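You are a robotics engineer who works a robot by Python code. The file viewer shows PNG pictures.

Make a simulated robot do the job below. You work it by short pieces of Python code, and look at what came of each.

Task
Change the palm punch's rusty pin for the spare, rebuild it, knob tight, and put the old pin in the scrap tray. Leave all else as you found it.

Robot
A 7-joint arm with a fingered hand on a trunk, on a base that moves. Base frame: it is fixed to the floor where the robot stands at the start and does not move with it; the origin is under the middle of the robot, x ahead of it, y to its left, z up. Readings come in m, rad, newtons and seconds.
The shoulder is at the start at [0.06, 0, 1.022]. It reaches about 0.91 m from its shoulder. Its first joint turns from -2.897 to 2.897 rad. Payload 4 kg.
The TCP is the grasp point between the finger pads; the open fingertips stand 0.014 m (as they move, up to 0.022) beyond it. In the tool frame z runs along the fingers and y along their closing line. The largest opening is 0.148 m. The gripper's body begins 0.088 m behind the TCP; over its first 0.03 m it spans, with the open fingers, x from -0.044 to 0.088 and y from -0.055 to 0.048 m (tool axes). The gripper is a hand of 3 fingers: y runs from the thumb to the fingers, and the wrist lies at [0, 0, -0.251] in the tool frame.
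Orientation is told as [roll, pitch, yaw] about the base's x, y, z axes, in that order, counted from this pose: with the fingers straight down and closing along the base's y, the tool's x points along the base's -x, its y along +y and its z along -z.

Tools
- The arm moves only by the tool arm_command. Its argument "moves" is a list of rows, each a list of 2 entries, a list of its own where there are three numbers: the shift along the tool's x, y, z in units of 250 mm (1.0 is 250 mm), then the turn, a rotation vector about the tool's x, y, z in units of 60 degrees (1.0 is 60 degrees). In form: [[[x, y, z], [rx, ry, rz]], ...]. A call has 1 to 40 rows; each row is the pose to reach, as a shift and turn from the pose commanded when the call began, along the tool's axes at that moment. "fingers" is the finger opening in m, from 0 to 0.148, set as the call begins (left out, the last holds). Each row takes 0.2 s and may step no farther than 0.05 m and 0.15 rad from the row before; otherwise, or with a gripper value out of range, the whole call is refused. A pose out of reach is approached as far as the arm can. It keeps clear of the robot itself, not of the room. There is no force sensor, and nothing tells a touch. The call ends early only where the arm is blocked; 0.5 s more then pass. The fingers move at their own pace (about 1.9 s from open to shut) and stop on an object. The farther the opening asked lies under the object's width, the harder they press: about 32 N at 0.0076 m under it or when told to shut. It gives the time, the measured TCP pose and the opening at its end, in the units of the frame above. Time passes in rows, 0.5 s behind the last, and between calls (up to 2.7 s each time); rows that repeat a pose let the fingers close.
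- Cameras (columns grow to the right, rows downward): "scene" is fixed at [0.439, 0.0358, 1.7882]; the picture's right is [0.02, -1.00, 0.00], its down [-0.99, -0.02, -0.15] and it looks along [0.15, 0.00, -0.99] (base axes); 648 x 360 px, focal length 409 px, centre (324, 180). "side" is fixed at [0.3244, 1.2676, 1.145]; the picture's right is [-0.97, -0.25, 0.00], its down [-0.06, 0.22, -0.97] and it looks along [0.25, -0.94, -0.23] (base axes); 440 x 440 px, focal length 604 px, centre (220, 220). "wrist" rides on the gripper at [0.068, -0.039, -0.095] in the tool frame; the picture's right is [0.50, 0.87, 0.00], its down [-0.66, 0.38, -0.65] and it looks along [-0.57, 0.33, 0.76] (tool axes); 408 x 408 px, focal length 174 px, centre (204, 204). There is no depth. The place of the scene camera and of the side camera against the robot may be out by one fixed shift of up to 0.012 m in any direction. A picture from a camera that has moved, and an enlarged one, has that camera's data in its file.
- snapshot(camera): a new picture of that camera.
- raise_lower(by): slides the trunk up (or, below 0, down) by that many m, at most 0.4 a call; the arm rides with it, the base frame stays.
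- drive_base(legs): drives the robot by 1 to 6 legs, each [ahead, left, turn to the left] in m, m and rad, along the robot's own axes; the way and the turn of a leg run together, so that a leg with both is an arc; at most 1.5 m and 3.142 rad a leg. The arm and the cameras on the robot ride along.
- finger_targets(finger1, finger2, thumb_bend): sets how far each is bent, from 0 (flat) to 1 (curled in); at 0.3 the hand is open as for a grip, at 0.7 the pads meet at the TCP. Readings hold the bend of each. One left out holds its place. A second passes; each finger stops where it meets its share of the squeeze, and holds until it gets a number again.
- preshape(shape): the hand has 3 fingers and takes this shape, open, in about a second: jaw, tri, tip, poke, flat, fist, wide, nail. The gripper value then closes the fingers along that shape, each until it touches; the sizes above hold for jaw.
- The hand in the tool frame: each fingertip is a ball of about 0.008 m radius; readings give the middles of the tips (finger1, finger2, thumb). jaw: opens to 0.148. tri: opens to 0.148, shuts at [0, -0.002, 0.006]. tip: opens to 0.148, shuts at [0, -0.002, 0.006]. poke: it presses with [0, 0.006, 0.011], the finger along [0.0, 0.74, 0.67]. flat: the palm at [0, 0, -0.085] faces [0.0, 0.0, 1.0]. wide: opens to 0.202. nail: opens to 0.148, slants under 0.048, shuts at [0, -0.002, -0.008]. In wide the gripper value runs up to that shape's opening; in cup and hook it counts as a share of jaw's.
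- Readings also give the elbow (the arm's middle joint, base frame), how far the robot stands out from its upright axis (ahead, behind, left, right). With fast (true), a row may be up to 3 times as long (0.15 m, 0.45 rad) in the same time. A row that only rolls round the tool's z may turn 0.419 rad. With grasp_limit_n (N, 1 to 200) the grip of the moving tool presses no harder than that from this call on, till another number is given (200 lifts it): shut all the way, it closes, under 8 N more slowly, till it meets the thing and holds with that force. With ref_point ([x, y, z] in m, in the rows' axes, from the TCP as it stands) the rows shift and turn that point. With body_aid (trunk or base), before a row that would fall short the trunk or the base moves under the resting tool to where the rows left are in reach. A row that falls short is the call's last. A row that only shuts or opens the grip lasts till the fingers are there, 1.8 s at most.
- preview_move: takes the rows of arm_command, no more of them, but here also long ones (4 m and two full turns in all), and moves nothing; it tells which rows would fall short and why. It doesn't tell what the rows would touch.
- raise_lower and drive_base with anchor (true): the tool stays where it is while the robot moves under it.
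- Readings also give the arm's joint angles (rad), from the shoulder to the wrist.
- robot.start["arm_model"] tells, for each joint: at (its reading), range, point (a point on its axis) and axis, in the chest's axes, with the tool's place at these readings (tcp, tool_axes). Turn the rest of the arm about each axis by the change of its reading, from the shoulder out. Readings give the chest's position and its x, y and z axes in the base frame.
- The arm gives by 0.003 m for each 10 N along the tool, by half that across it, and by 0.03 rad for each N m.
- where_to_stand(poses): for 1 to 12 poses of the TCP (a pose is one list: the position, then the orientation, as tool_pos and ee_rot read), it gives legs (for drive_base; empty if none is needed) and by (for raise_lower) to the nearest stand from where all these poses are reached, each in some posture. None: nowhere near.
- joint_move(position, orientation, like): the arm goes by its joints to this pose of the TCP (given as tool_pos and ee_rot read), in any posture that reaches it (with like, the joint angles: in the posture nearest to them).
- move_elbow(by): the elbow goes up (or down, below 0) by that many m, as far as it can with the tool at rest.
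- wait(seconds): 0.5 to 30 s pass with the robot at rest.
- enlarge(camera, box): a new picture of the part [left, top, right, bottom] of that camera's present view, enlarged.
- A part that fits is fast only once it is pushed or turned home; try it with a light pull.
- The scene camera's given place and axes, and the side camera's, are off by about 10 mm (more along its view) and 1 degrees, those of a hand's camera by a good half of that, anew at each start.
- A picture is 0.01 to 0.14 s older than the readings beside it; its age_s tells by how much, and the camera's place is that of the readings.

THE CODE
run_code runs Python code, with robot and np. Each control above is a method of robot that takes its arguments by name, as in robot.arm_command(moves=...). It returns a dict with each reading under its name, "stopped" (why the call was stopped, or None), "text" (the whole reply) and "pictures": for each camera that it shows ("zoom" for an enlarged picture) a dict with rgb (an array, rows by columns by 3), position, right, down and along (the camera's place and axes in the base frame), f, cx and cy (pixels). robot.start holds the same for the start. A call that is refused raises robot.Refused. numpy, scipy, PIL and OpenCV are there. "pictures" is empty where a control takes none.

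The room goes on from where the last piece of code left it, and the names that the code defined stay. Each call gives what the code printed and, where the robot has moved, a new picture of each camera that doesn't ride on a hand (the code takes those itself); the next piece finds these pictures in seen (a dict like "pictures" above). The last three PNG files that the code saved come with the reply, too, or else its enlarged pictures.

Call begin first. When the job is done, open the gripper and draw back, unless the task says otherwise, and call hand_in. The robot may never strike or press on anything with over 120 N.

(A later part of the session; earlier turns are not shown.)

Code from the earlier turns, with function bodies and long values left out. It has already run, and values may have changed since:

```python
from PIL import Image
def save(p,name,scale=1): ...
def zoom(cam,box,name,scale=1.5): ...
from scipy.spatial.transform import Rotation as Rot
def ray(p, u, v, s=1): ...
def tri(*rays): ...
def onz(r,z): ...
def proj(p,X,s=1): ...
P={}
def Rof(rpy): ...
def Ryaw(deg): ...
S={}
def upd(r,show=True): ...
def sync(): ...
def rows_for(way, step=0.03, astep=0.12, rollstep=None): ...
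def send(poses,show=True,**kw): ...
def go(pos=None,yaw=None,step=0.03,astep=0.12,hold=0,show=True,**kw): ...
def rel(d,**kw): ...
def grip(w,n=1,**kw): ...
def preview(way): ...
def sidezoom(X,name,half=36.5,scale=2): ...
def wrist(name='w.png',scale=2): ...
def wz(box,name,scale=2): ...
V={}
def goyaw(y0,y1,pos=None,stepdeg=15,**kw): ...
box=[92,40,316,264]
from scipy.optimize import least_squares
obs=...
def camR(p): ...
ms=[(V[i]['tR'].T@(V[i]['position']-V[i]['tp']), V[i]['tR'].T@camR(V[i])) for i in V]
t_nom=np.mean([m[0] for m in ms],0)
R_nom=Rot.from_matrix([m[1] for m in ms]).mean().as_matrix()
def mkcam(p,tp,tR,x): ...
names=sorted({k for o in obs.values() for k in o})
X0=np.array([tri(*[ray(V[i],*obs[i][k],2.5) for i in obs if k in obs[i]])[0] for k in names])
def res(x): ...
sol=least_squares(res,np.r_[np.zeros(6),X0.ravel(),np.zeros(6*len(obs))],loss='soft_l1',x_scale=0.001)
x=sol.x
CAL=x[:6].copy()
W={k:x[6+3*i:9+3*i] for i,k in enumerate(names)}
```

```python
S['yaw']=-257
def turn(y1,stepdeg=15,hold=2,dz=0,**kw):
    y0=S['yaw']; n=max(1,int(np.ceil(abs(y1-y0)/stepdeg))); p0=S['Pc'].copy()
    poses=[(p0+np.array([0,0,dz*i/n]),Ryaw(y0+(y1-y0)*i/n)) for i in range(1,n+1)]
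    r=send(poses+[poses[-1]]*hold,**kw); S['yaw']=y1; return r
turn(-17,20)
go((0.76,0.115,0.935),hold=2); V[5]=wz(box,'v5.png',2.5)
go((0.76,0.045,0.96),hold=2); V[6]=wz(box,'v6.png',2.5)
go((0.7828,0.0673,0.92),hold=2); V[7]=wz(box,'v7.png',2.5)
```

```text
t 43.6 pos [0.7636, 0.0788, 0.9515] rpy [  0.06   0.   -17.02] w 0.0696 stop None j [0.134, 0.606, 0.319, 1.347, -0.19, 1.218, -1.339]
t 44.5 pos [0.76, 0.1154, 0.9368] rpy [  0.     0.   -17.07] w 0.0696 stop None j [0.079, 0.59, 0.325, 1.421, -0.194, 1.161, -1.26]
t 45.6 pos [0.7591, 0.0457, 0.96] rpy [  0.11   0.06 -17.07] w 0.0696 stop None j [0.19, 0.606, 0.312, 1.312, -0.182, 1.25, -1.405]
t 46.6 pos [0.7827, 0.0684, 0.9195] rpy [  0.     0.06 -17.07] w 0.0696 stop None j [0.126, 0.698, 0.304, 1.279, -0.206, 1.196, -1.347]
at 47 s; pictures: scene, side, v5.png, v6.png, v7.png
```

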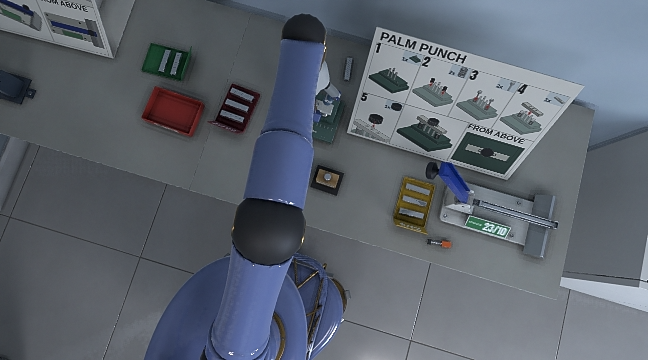

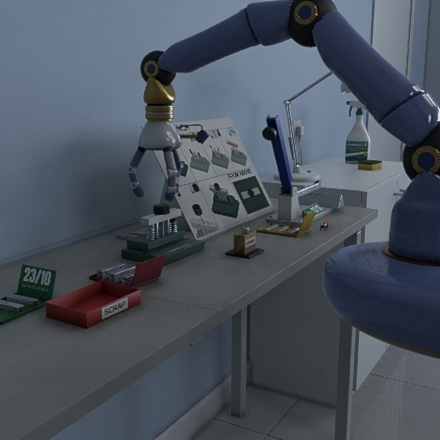

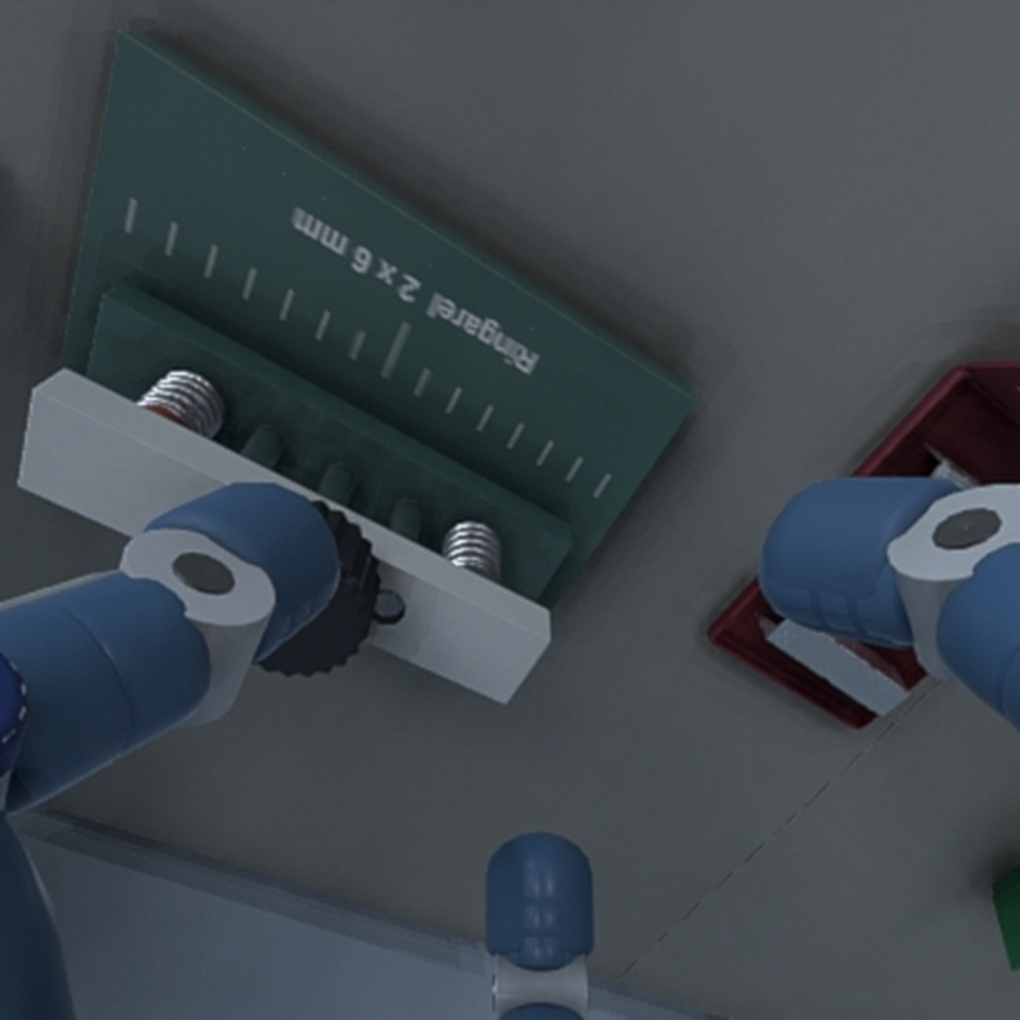

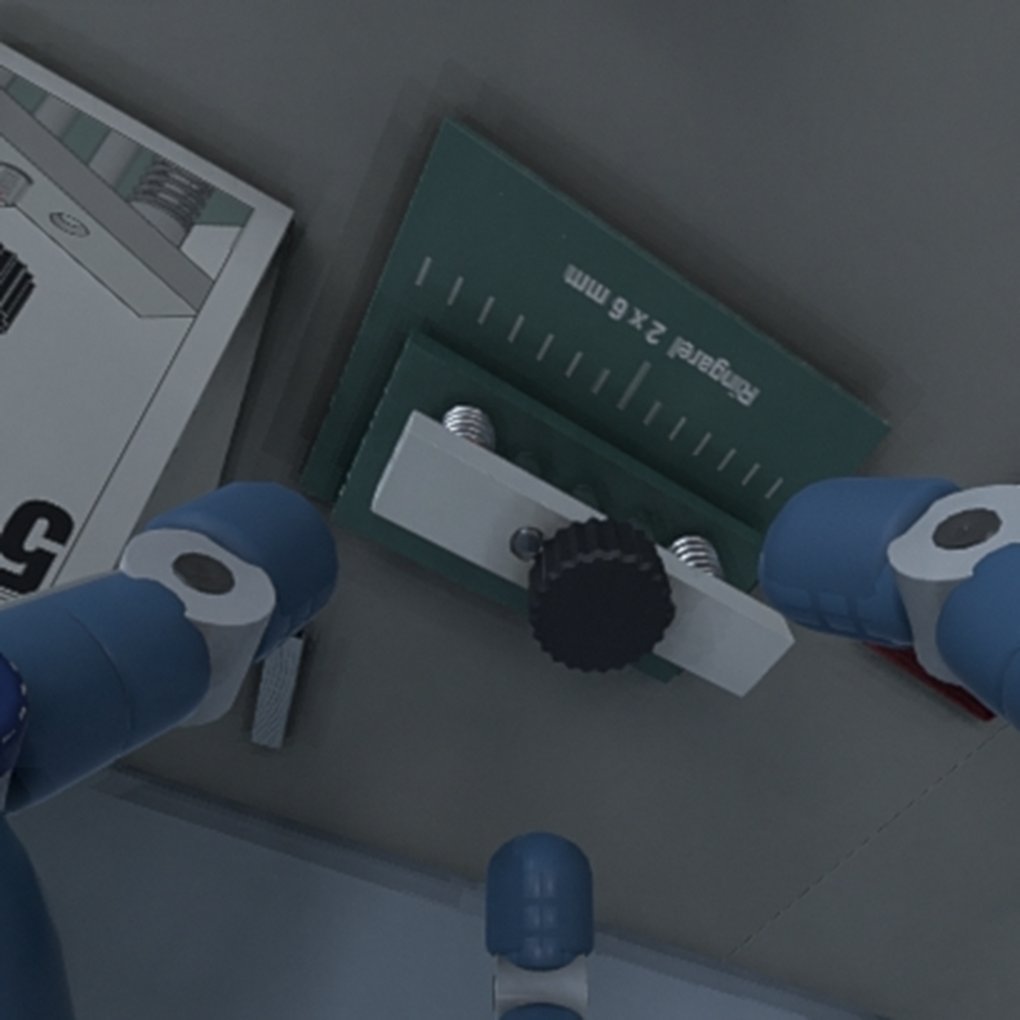

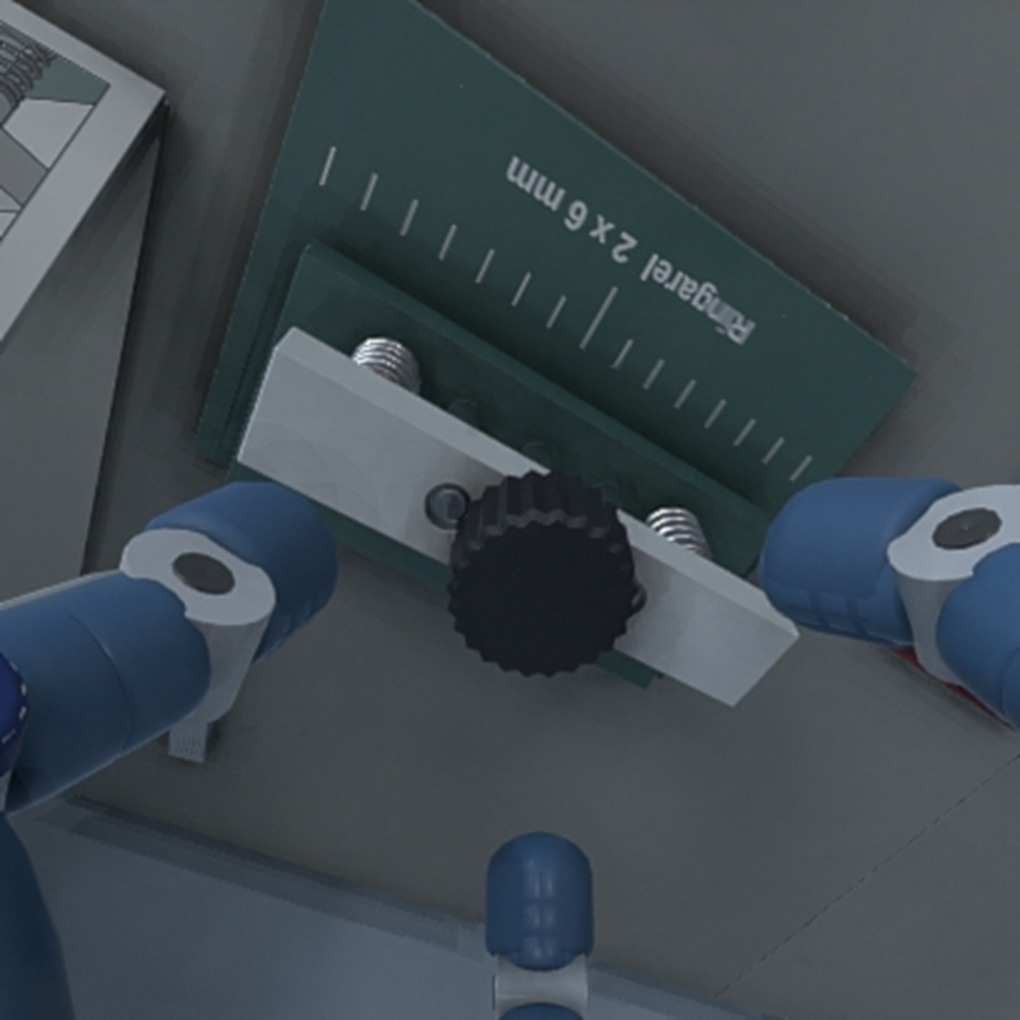

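```python
obs[5]={'barFR':(33,389),'barBR':(18,483),'barFL':(550,640),'barBL':(506,704),'barFRb':(63,369),'barFLb':(549,609),'baseFR':(119,32),'baseFL':(695,399),'deckFR':(105,295),'deckFL':(571,545),'tickM':(396,350),'tickR':(131,216),'tickL':(602,486),'holeL':(387,607)}
obs[6]={'barFR':(405,430),'barBR':(371,509),'barFL':(794,640),'barBL':(743,697),'barFRb':(414,410),'baseFR':(446,120),'baseFL':(890,426),'deckBL':(668,683),'knob':(602,606),'tickM':(633,385),'tickR':(424,271),'tickL':(774,488),'holeR':(526,543)}
obs[7]={'barFR':(275,349),'barBR':(237,458),'barFL':(798,634),'barBL':(733,706),'barFRb':(294,327),'baseFL':(917,375),'deckFR':(305,253),'deckBL':(647,687),'knob':(541,597),'tickM':(599,317),'tickR':(328,166),'tickL':(801,467),'holeR':(448,506)}
names=sorted({k for o in obs.values() for k in o})
def bundle(mode,sp=0.0006,sr=0.0012):
    def pose(i):
        if mode=='tool': return V[i]['tp'],V[i]['tR']
        if mode=='cmd': return V[i]['cp'],V[i]['cR']
        tR=camR(V[i])@R_nom.T; tR=Rot.from_matrix(tR).as_matrix()
        if mode=='cam': return V[i]['position']-tR@t_nom,tR
    X0=np.array([tri(*[ray(mkcam(V[i],*pose(i),CAL),*obs[i][k],2.5) for i in obs if k in obs[i]])[0] for k in names])
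    def res(x):
        out=[x[:3]/0.005,x[3:6]/0.012]; X=x[6:6+3*len(names)].reshape(-1,3); D=x[6+3*len(names):].reshape(-1,6)
        for j,i in enumerate(obs):
            tp,tR=pose(i)
            q=mkcam(V[i],tp+D[j,:3],Rot.from_rotvec(D[j,3:]).as_matrix()@tR,x)
            out+= [D[j,:3]/sp,D[j,3:]/sr]
            for k,uv in obs[i].items(): out.append((proj(q,X[names.index(k)],2.5)-uv)/1.0)
        return np.concatenate(out)
    sol=least_squares(res,np.r_[CAL,X0.ravel(),np.zeros(6*len(obs))],loss='soft_l1',x_scale=0.001); x=sol.x
    W={k:x[6+3*i:9+3*i] for i,k in enumerate(names)}
    print(mode,'cal',x[:6],'cost',sol.cost,'knob',W['knob'],'barlen',np.linalg.norm(W['barFL']-W['barFR']),'ticks',np.linalg.norm(W['tickL']-W['tickR'])); print(x[6+3*len(names):].reshape(-1,6)*1000)
    return x,W
B={m:bundle(m) for m in ('tool','cam','cmd')}
zs=sidezoom((0.7636,0.0787,0.895),'b.png',40,2.5)
```

```text
tool cal [-0.0045 -0.0023 -0.     -0.0056 -0.0075 -0.0046] cost 95.86660453711012 knob [0.7821 0.0678 0.8864] barlen 0.11606489148183051 ticks 0.13631689442739894
[[ 0.4571  0.187  -0.5557  0.2945 -0.0307  0.2341]
 [-0.6505 -0.6792  0.148   0.2889  0.9927  0.3203]
 [ 1.0993  0.2925  0.0998 -0.0818 -0.1345 -0.2925]
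 [-0.1008 -0.2202  0.2422 -0.2058 -0.1136  0.6803]
 [-0.018   0.2786 -1.2648  0.1118  0.1052 -0.1192]
 [-0.2396  0.4502 -0.6904 -0.3863 -0.0213  0.3788]
 [ 0.209   0.1281  0.4549  0.7853 -0.2227 -0.7139]
 [-0.3568 -1.0682  1.9504 -0.5436 -0.3837 -0.5139]]
cam cal [-0.0037 -0.0022  0.     -0.0038 -0.0127  0.0013] cost 93.94577760881913 knob [0.7816 0.0681 0.8846] barlen 0.11722010391549773 ticks 0.13776208343559243
[[-0.0795 -0.1651  0.0974  0.4521  0.3163  0.1864]
 [ 0.2026 -0.4771  0.8375  0.3167  0.4639 -0.0679]
 [ 0.0947 -0.2459  0.3939 -0.4487 -0.4654 -1.1924]
 [ 0.5248  0.6532 -1.2235  0.2559 -0.2656  0.7893]
 [-0.3299  0.1215 -1.1245  0.2518  0.4867 -0.0169]
 [-0.4343  0.0642  0.1206 -0.5714  0.1945  0.3866]
 [-0.0811  0.0193 -0.0136  0.5974 -0.1815 -0.572 ]
 [ 0.122   0.1183  0.0505 -1.2281 -0.5638  0.1838]]
cmd cal [-0.0044 -0.0027  0.     -0.0039 -0.0042 -0.0088] cost 95.72784287845462 knob [0.7826 0.0672 0.8846] barlen 0.11661510024756347 ticks 0.13719804620501672
[[-0.818   0.468   0.3497 -0.7779  0.8797  2.9976]
 [ 0.4301 -0.2333 -0.0101 -0.009   0.4249  1.0836]
 [-0.3336 -0.4226  0.0584 -0.3742  0.3605 -0.4458]
 [-0.0531  0.5419 -0.7086 -0.0463 -0.4722  0.373 ]
 [ 0.5089 -0.3124 -0.9824  0.0113 -0.0531 -0.3991]
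 [ 0.0404  0.3946  0.1881  0.1028 -0.2139  0.0491]
 [-0.0478  0.1265  0.0087  2.1717 -0.2399 -1.0643]
 [ 0.0993 -0.5012  0.6211 -0.072  -0.5111 -0.8365]]
at 47 s; pictures: b.png
```

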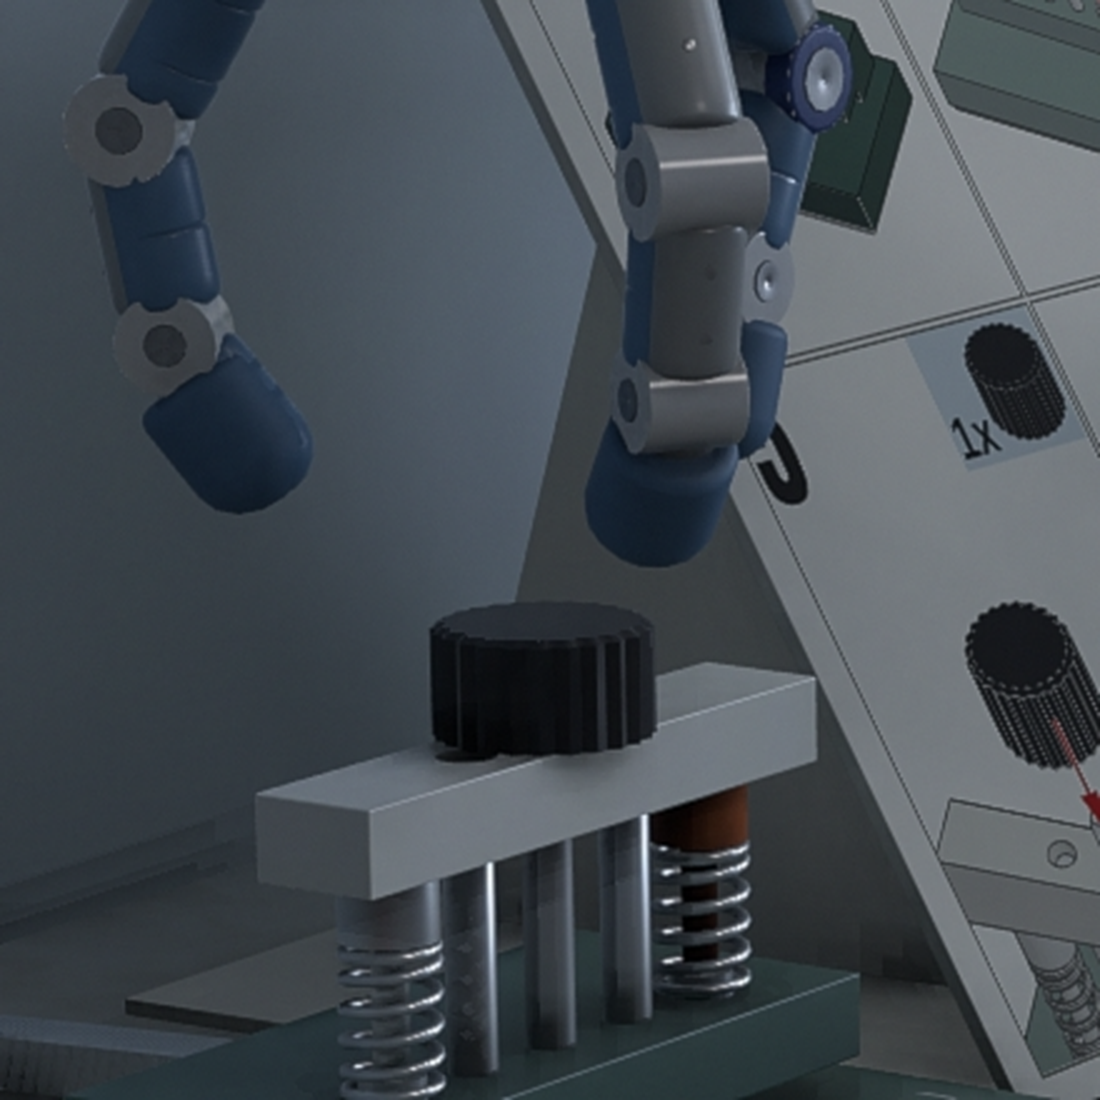

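```python
def avgpose(z,usecmd=True):
    tR=Rot.from_matrix(camR(z)@R_nom.T).as_matrix(); ps=[z['tp'],z['position']-tR@t_nom]; Rs=[z['tR'],tR]
    if usecmd: ps.append(z['cp'])
    return np.mean(ps,0),Rot.from_matrix(Rs).mean().as_matrix()
Vs={i:dict(V[i]) for i in V}
Vorig=V
V={i:dict(Vorig[i]) for i in Vorig}
for i in V: V[i]['tp'],V[i]['tR']=avgpose(Vorig[i])
x,W=bundle('tool',0.0004,0.001)
V=Vorig
CAL=x[:6].copy(); dz=0.887-W['knob'][2]; CAL[2]-=dz; print('dz',dz)
for k in W: W[k]=W[k]+[0,0,dz]; print(k,W[k])
def wcam(z,usecmd=True): return mkcam(z,*avgpose(z,usecmd),CAL)
def tcam(z): return mkcam(z,np.zeros(3),np.eye(3),CAL)   # camera in the tool frame
C0=(W['barFL']+W['barFR']+W['barBL']+W['barBR'])/4; d=W['barFL']+W['barBL']-W['barFR']-W['barBR']
print('bar centre',C0,'dir',np.degrees(np.arctan2(d[1],d[0])))
K=np.array([0.7823,0.0675])
turn(-197,20,fingers=0.056)
go((K[0],K[1],0.90)); go((K[0],K[1],0.8865),step=0.005,hold=2)
kb=[146,120,282,256]
z=wz(kb,'a.png',2.5); print(proj(wcam(z),W['knob'],2.5))
zs=sidezoom((0.7636,0.0787,0.87),'b.png',40,2.5)
```

```text
tool cal [-0.0043 -0.0024 -0.0003 -0.0043 -0.008  -0.0035] cost 93.6505634429724 knob [0.782  0.0677 0.8857] barlen 0.11646994784469623 ticks 0.1368841831612716
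[[-0.1145  0.2991 -0.0943  0.4425  0.2149  0.18  ]
 [-0.062  -0.4525  0.2534  0.1183  0.5062  0.145 ]
 [ 0.2762 -0.1984  0.202  -0.2846 -0.2455 -0.5932]
 [ 0.0647  0.3281 -0.2377  0.1306 -0.1567  0.556 ]
 [ 0.0017  0.0477 -0.9509  0.1266  0.1693 -0.0942]
 [-0.1871  0.2013 -0.1077 -0.3038  0.0883  0.3777]
 [ 0.0463  0.0782  0.0248  0.5132 -0.1731 -0.5117]
 [ 0.002  -0.5321  0.7206 -0.6867 -0.346  -0.1045]]
dz 0.0012939606336338505
barBL [0.8092 0.1199 0.8722]
barBR [0.776  0.0082 0.8717]
barFL [0.7881 0.1261 0.8717]
barFLb [0.7883 0.1262 0.8583]
barFR [0.7554 0.0143 0.8715]
barFRb [0.755  0.0148 0.8592]
baseFL [0.7475 0.159  0.8006]
baseFR [0.7029 0.0097 0.8017]
deckBL [0.8436 0.1173 0.8211]
deckFL [0.787  0.1335 0.82  ]
deckFR [0.7509 0.0087 0.8199]
holeL [0.7879 0.0869 0.8717]
holeR [0.7766 0.0476 0.8712]
knob [0.782  0.0677 0.887 ]
tickL [0.7758 0.1408 0.8019]
tickM [0.7526 0.076  0.8016]
tickR [0.7367 0.0096 0.8028]
bar centre [0.7821 0.0672 0.8718] dir 73.56348562475787
t 48.9 pos [0.782, 0.0682, 0.9214] rpy [  0.     0.   162.78] w 0.0549 stop None j [-0.276, 0.707, -0.363, 1.279, 0.248, 1.199, 1.515]
t 49.6 pos [0.7821, 0.067, 0.8998] rpy [  0.06  -0.11 162.95] w 0.0549 stop None j [-0.272, 0.726, -0.356, 1.309, 0.255, 1.15, 1.503]
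t 50.6 pos [0.782, 0.0674, 0.8866] rpy [  0.06  -0.11 162.95] w 0.0549 stop None j [-0.274, 0.742, -0.351, 1.33, 0.26, 1.117, 1.501]
[498.1724 567.1562]
at 51 s; pictures: scene, side, a.png, b.png
```

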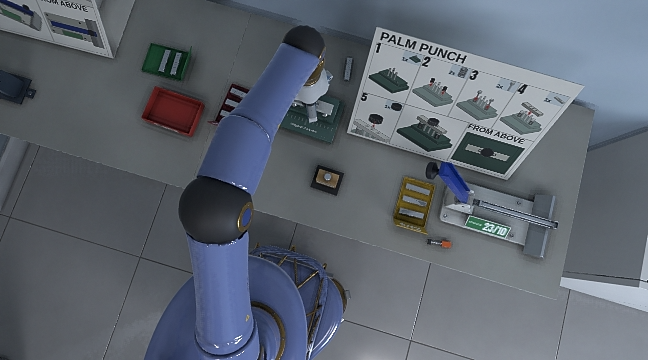

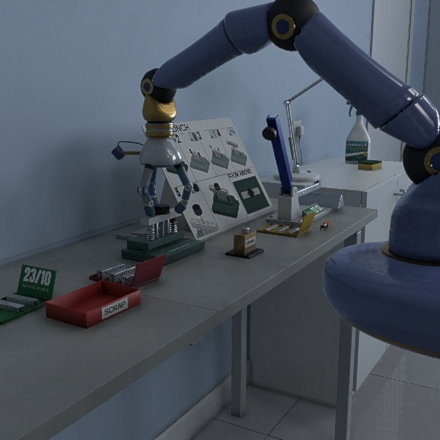

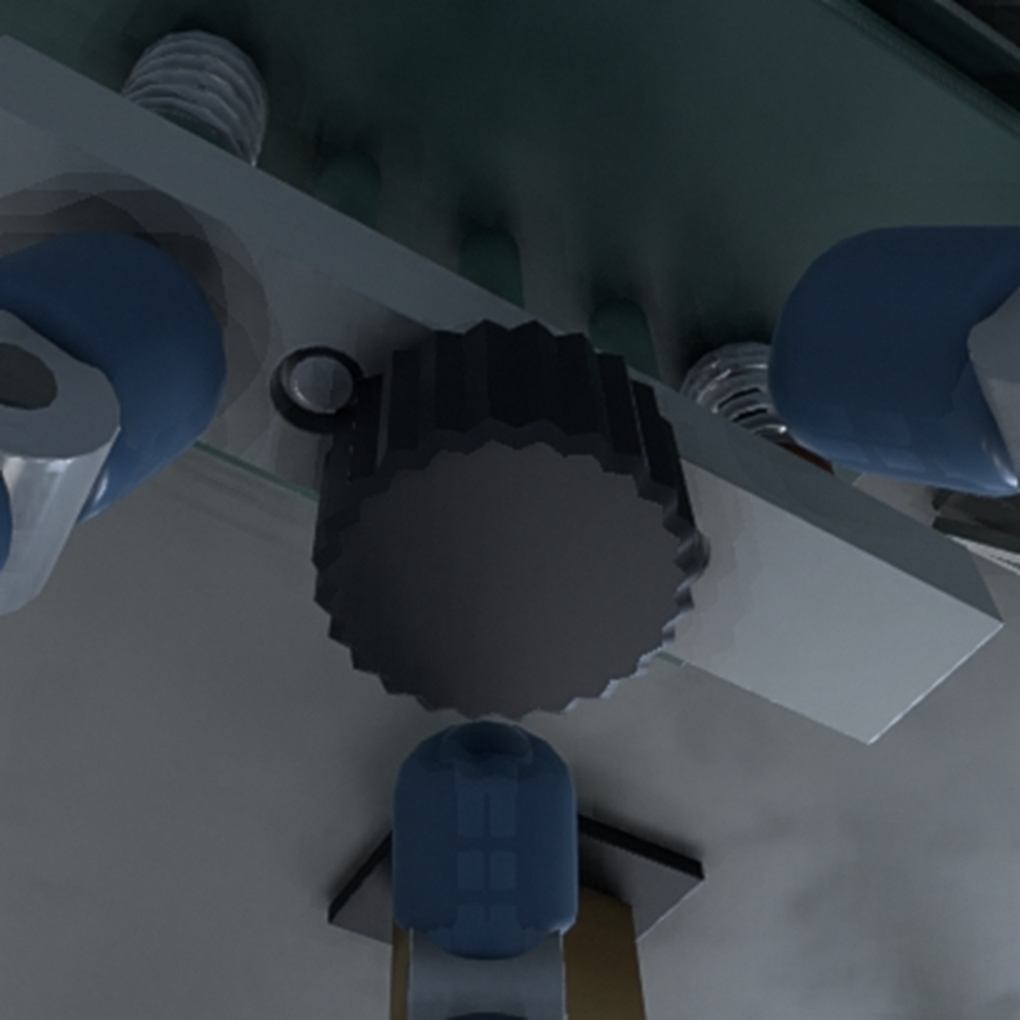

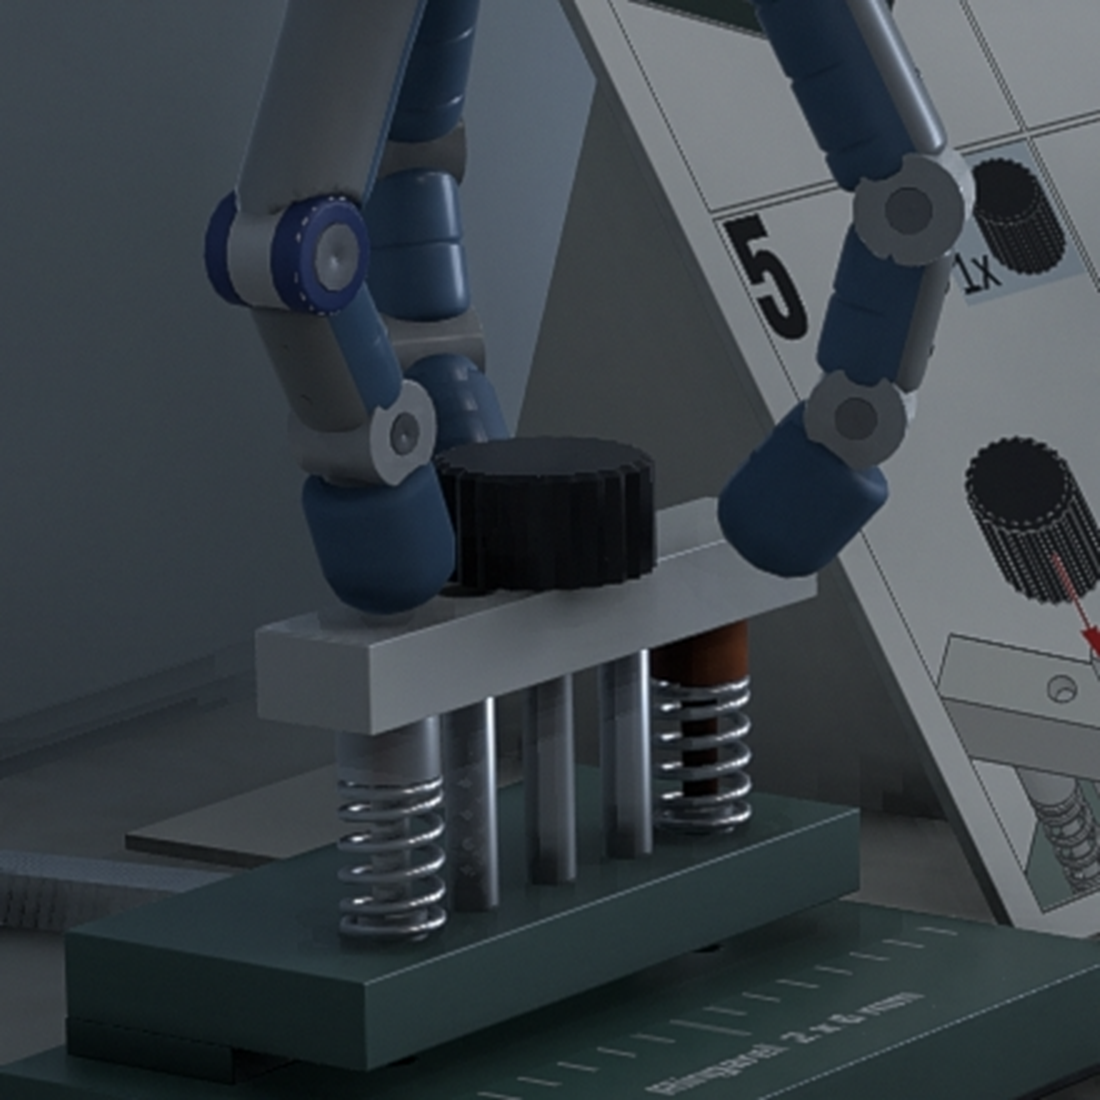

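```python
CAL[2]+=dz
for k in W: W[k]=W[k]-[0,0,dz]
go((K[0],K[1],0.8872))
r=grip(0.0,4,grasp_limit_n=25); print(r['fingertips'],r['bend'])
z1=wz(kb,'a.png',2.5)
r=turn(-175,5.5); print(r['fingertips'])
z2=wz(kb,'b.png',2.5)
zs2=sidezoom((0.7636,0.0787,0.87),'c.png',40,2.5)
```

```text
t 51.0 pos [0.7818, 0.0684, 0.8875] rpy [  0.06  -0.06 162.95] w 0.0549 stop None j [-0.274, 0.74, -0.351, 1.328, 0.26, 1.119, 1.501]
t 53.2 pos [0.782, 0.0682, 0.887] rpy [  0.06  -0.06 162.89] w 0.0271 stop None j [-0.274, 0.74, -0.353, 1.332, 0.26, 1.115, 1.501]
[[0.0187, 0.0102, 0.0064], [-0.0184, 0.0099, 0.005], [0.0, -0.0199, 0.0045]] [0.63, 0.63, 0.63]
t 54.9 pos [0.7828, 0.0674, 0.8858] rpy [   0.06   -0.06 -175.67] w 0.0271 stop None j [-0.223, 0.73, -0.269, 1.33, 0.201, 1.107, 1.166]
[[0.0147, 0.0141, 0.0058], [-0.0199, 0.0064, 0.0049], [0.0, -0.0199, 0.0045]]
at 55 s; pictures: scene, side, a.png, b.png, c.png
```

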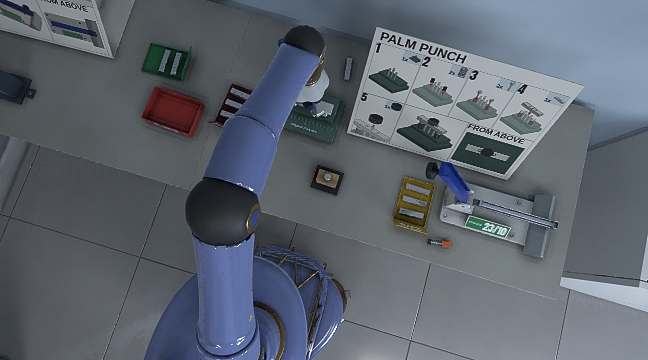

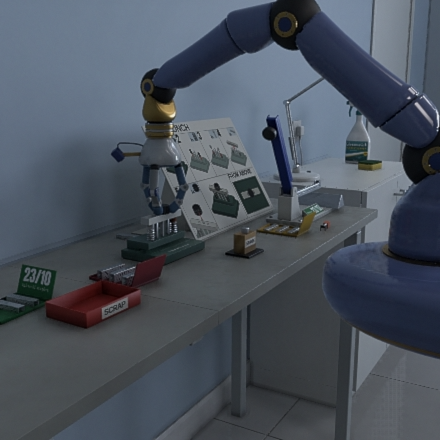

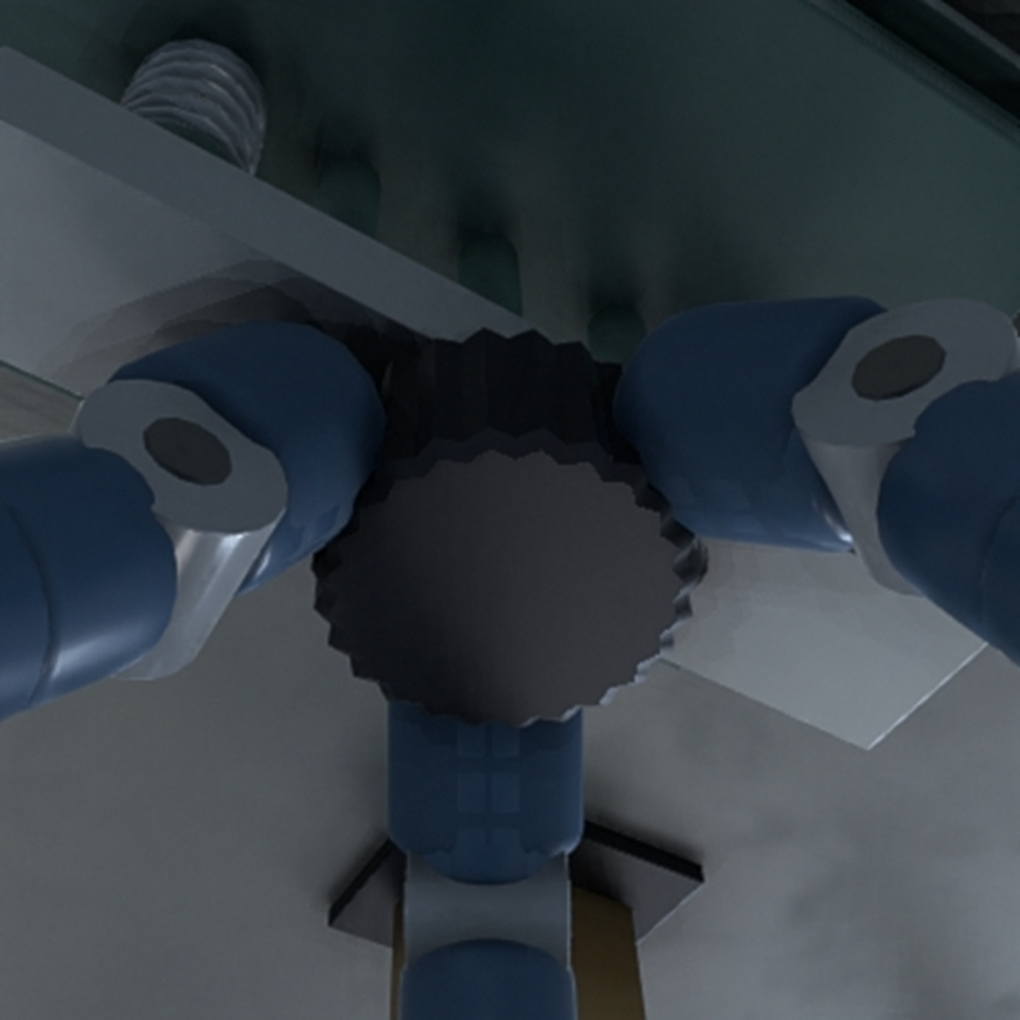

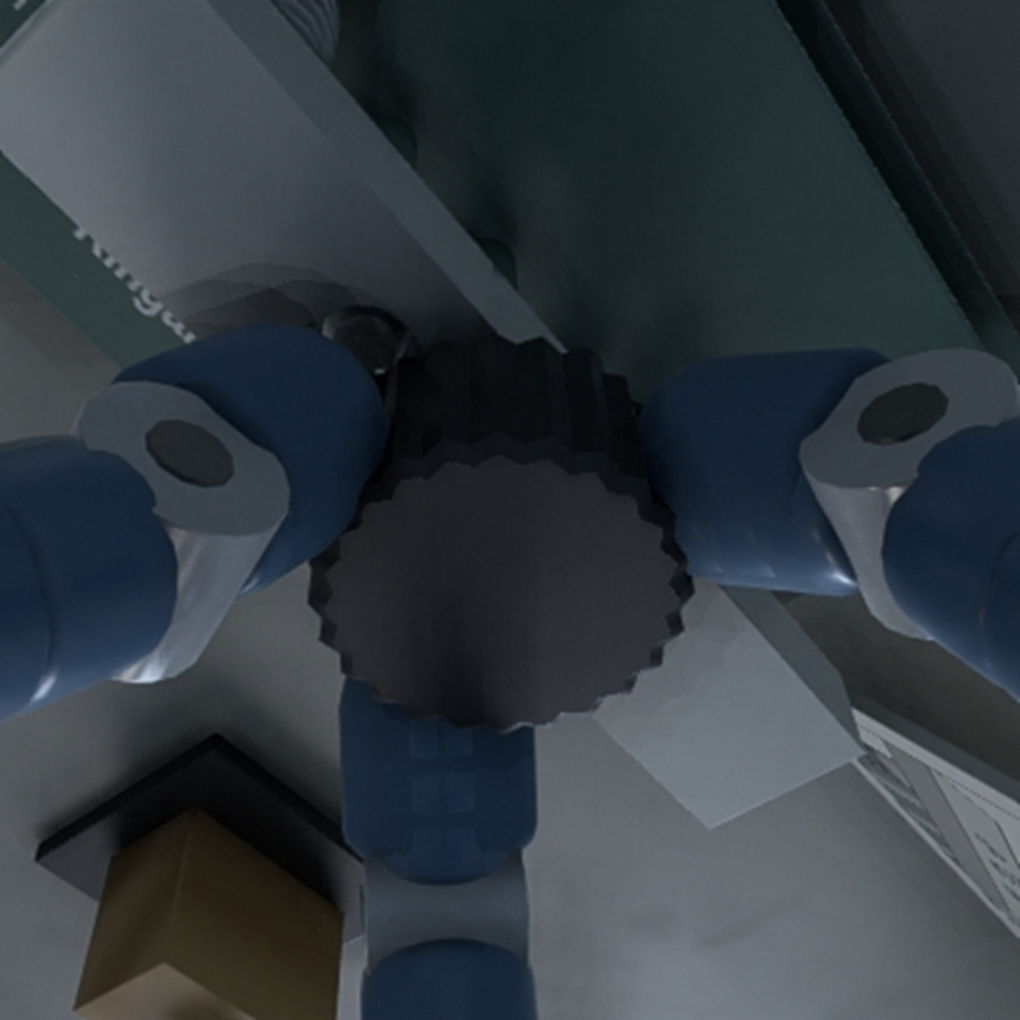

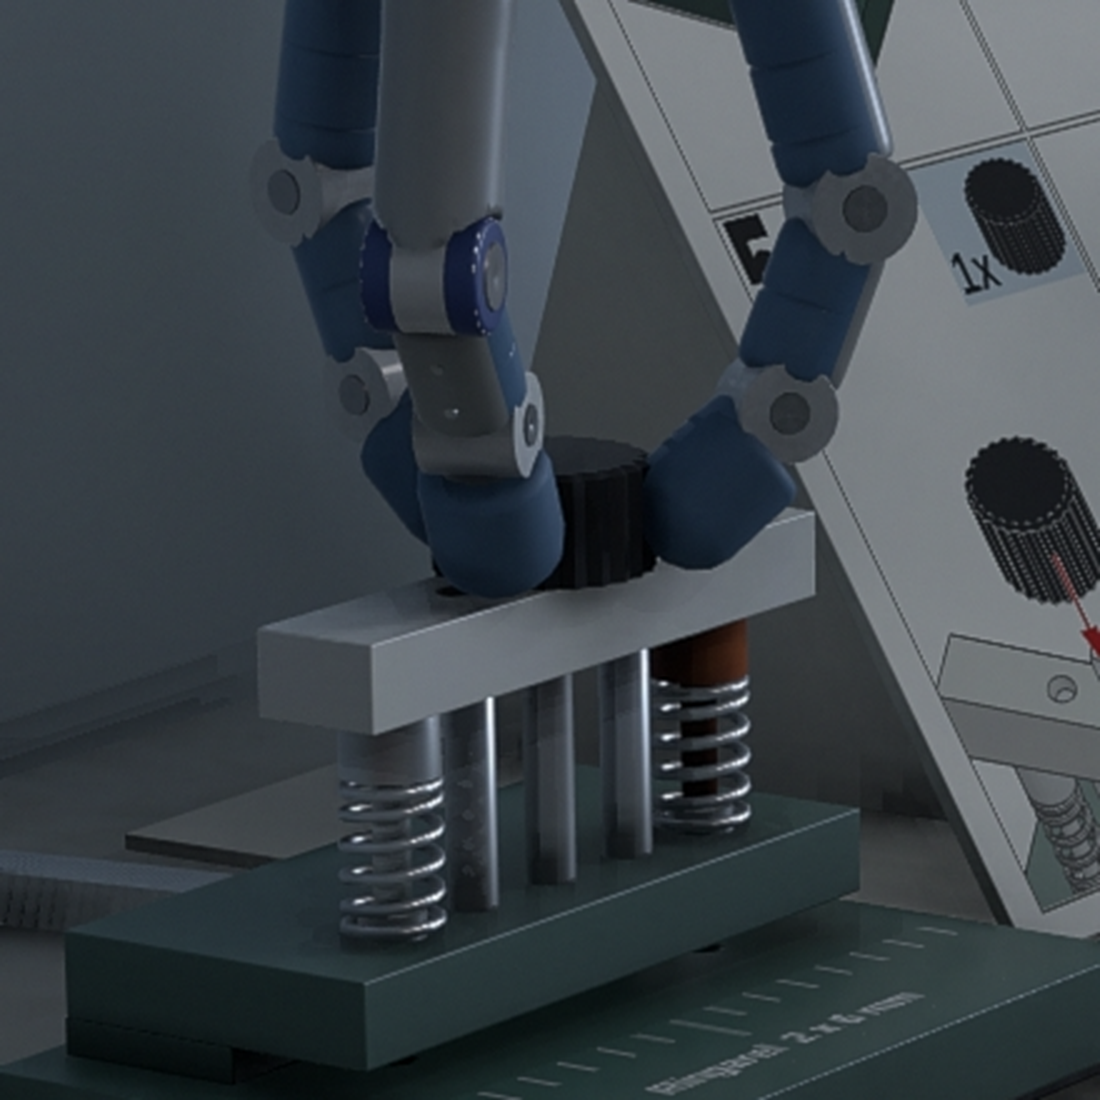

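```python
ims=[]
for y in (-168,-161,-150,-130):
    r=turn(y,5.5); print(r['fingertips'])
    ims.append(wz(kb,'a.png',1)['rgb'])
Image.fromarray(np.vstack([np.hstack(ims[:2]),np.hstack(ims[2:])])).resize((1224,1224),Image.LANCZOS).save('a.png')
zs3=sidezoom((0.7636,0.0787,0.87),'c.png',40,2.5)
```

```text
t 56.0 pos [0.7796, 0.0678, 0.886] rpy [  -0.11   -0.34 -168.34] w 0.0274 stop None j [-0.206, 0.724, -0.241, 1.335, 0.178, 1.107, 1.049]
[[0.0208, 0.0106, 0.0058], [-0.0162, 0.0099, 0.0046], [0.0, -0.0199, 0.0045]]
t 56.9 pos [0.7795, 0.0675, 0.886] rpy [  -0.06   -0.06 -161.52] w 0.0274 stop None j [-0.188, 0.719, -0.215, 1.34, 0.159, 1.1, 0.941]
[[0.0208, 0.0106, 0.0058], [-0.0162, 0.0099, 0.0046], [0.0, -0.0199, 0.0045]]
t 57.8 pos [0.7789, 0.0672, 0.8867] rpy [  -0.17   -0.11 -150.17] w 0.0274 stop None j [-0.162, 0.719, -0.171, 1.335, 0.126, 1.103, 0.764]
[[0.0202, 0.0098, 0.0059], [-0.0162, 0.0099, 0.0046], [0.0, -0.0199, 0.0045]]
t 59.1 pos [0.7803, 0.0668, 0.8858] rpy [  -0.23    0.06 -130.18] w 0.0273 stop None j [-0.113, 0.714, -0.094, 1.335, 0.07, 1.096, 0.452]
[[0.0202, 0.0098, 0.0059], [-0.0162, 0.0099, 0.0046], [0.0, -0.0199, 0.0045]]
at 59 s; pictures: scene, side, a.png, c.png
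```

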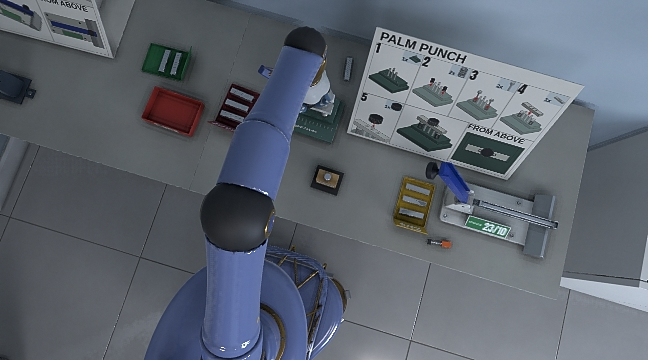

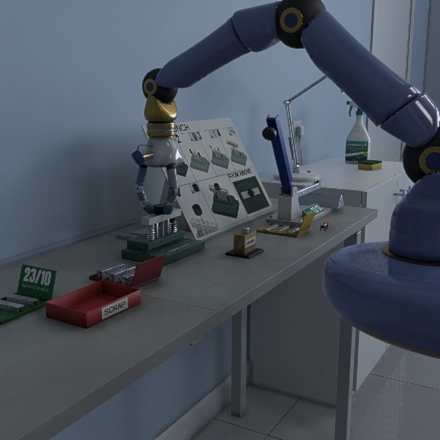

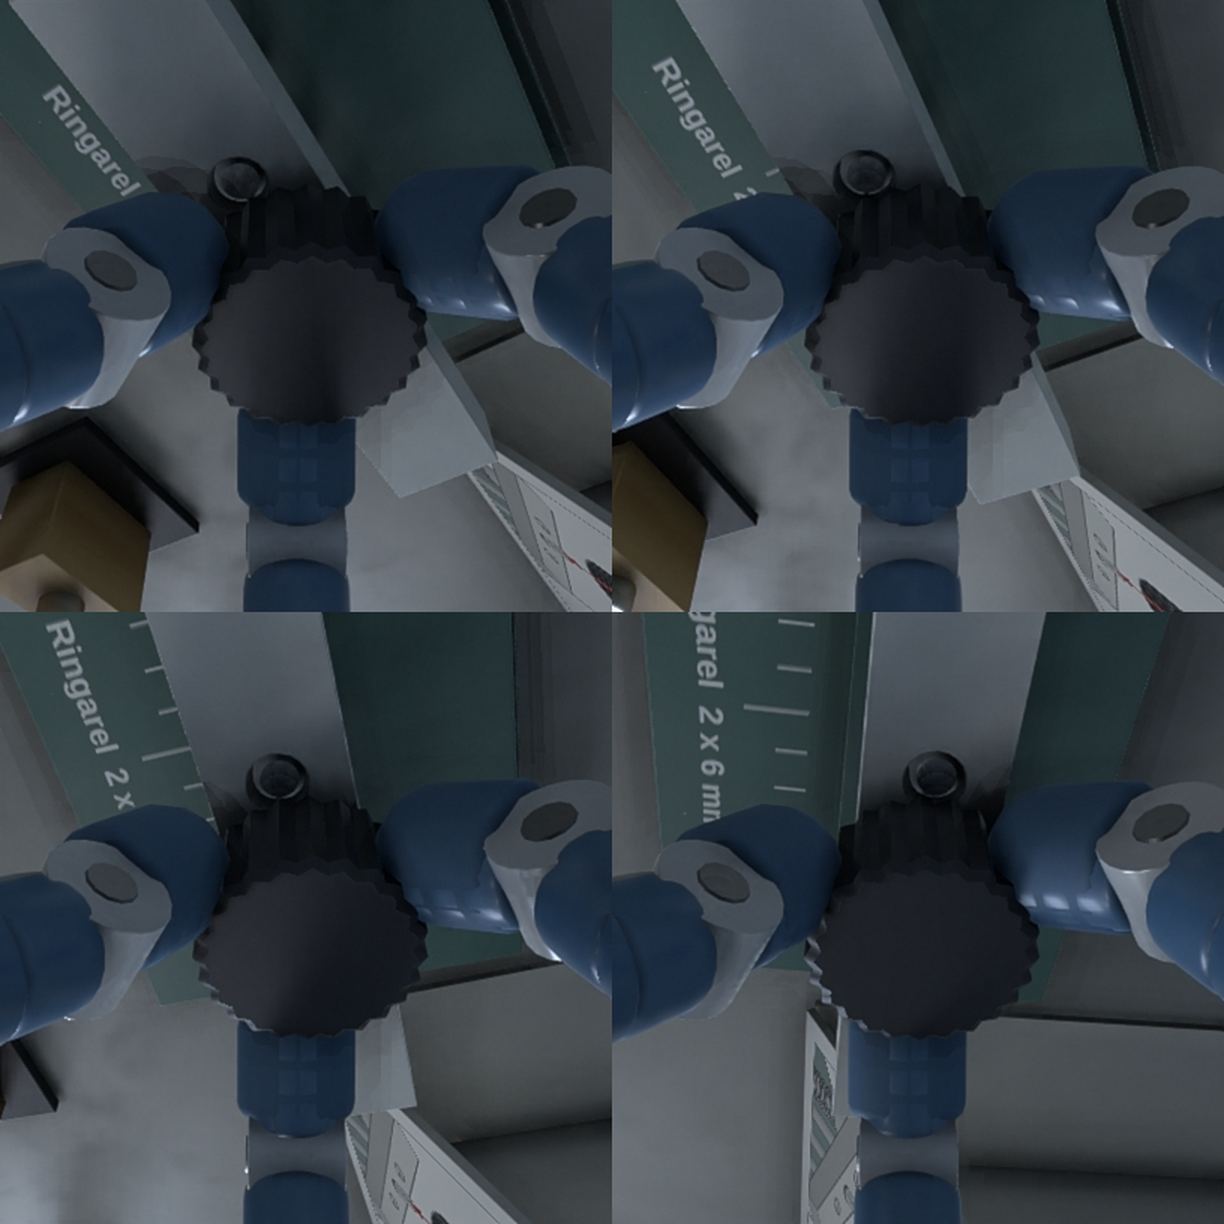

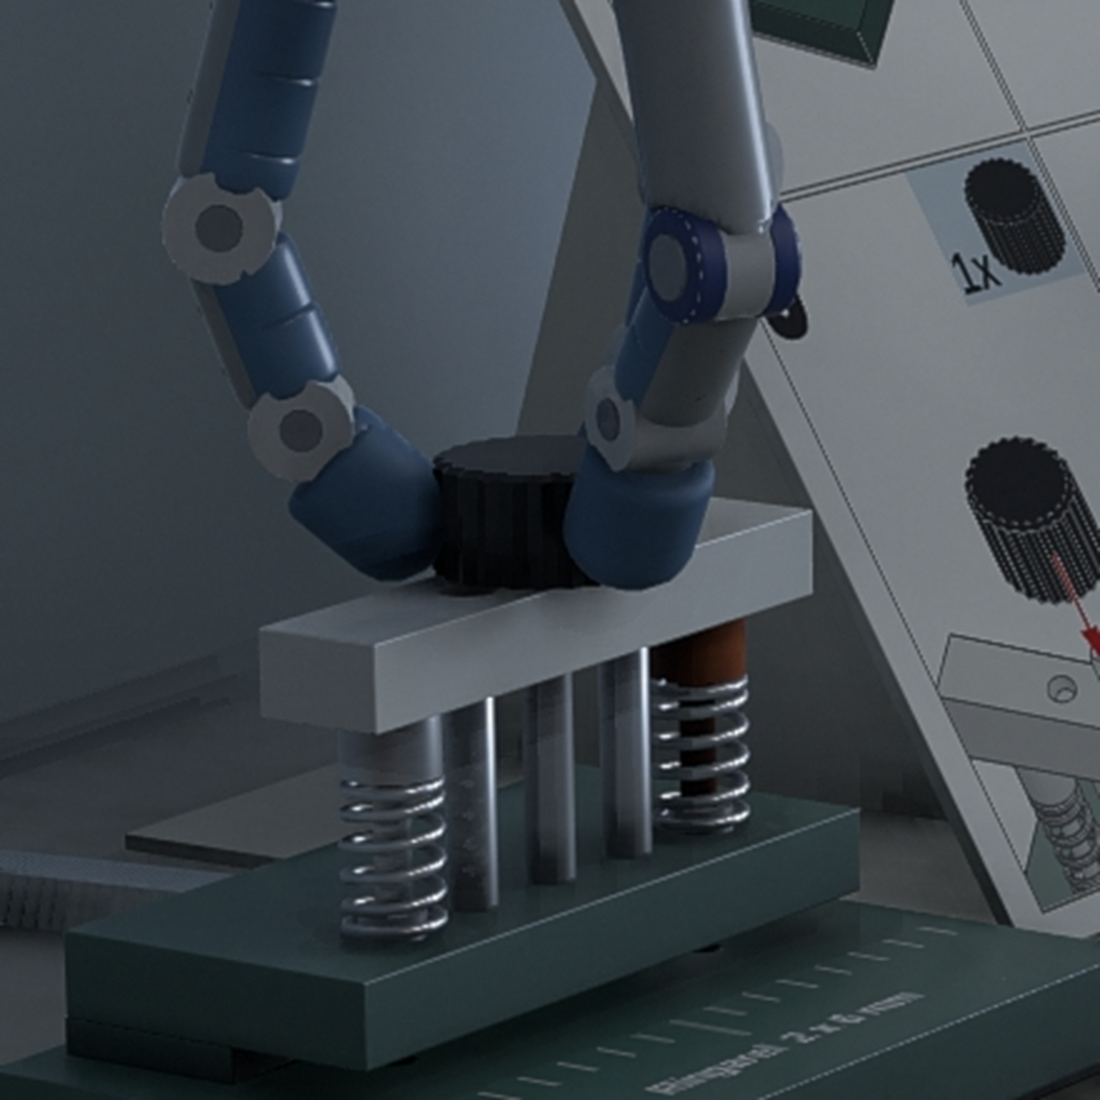

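```python
KZ=0.8875
grip(0.046,3)
go((K[0],K[1],KZ+0.001))
turn(-227,20)
go((K[0],K[1],KZ),hold=1)
r=grip(0.0,4,grasp_limit_n=12); print(r['fingertips'])
def sz(name='c.png',scale=2.5): return zoom('side',[125,180,198,253],name,scale)
za=sz('a.png',2)
for y in (-147,-67,13):
    r=turn(y,10,dz=0.0004); print(r['fingertips'])
zb=sz('b.png',2)
z=wz(kb,'c.png',2)
```

```text
t 60.7 pos [0.782, 0.0671, 0.8864] rpy [   0.     -0.06 -130.12] w 0.0479 stop None j [-0.115, 0.717, -0.094, 1.328, 0.07, 1.1, 0.452]
t 61.3 pos [0.7822, 0.0677, 0.889] rpy [   0.     -0.06 -130.12] w 0.0479 stop None j [-0.115, 0.716, -0.094, 1.326, 0.07, 1.103, 0.452]
t 62.9 pos [0.7819, 0.0677, 0.8882] rpy [  0.11  -0.17 132.81] w 0.0479 stop None j [-0.335, 0.761, -0.461, 1.319, 0.344, 1.141, 1.972]
t 63.5 pos [0.7818, 0.068, 0.8886] rpy [  0.11  -0.17 132.87] w 0.0479 stop None j [-0.335, 0.759, -0.461, 1.326, 0.344, 1.138, 1.97]
t 65.2 pos [0.7817, 0.0678, 0.8881] rpy [  0.11  -0.17 132.87] w 0.029 stop None j [-0.335, 0.759, -0.461, 1.326, 0.344, 1.136, 1.97]
[[0.0194, 0.0105, 0.0056], [-0.0176, 0.0105, 0.0055], [0.0005, -0.0216, 0.0061]]
t 68.2 pos [0.7821, 0.0677, 0.8884] rpy [   0.06   -0.06 -146.96] w 0.029 stop None j [-0.155, 0.719, -0.157, 1.326, 0.11, 1.103, 0.721]
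[[0.0194, 0.0105, 0.0056], [-0.0184, 0.0107, 0.0059], [0.0003, -0.0216, 0.0046]]
t 70.6 pos [0.782, 0.068, 0.8885] rpy [ -0.11  -0.17 -66.98] w 0.0283 stop None j [0.033, 0.717, 0.15, 1.328, -0.115, 1.105, -0.532]
[[0.0194, 0.0105, 0.0056], [-0.0169, 0.011, 0.0061], [0.0006, -0.0215, 0.006]]
t 73.1 pos [0.7824, 0.068, 0.8888] rpy [-0.06  0.06 12.89] w 0.0287 stop None j [0.215, 0.756, 0.452, 1.323, -0.339, 1.138, -1.785]
[[0.0194, 0.0105, 0.0056], [-0.0169, 0.011, 0.0061], [0.0006, -0.0215, 0.006]]
at 73 s; pictures: scene, side, a.png, b.png, c.png
```

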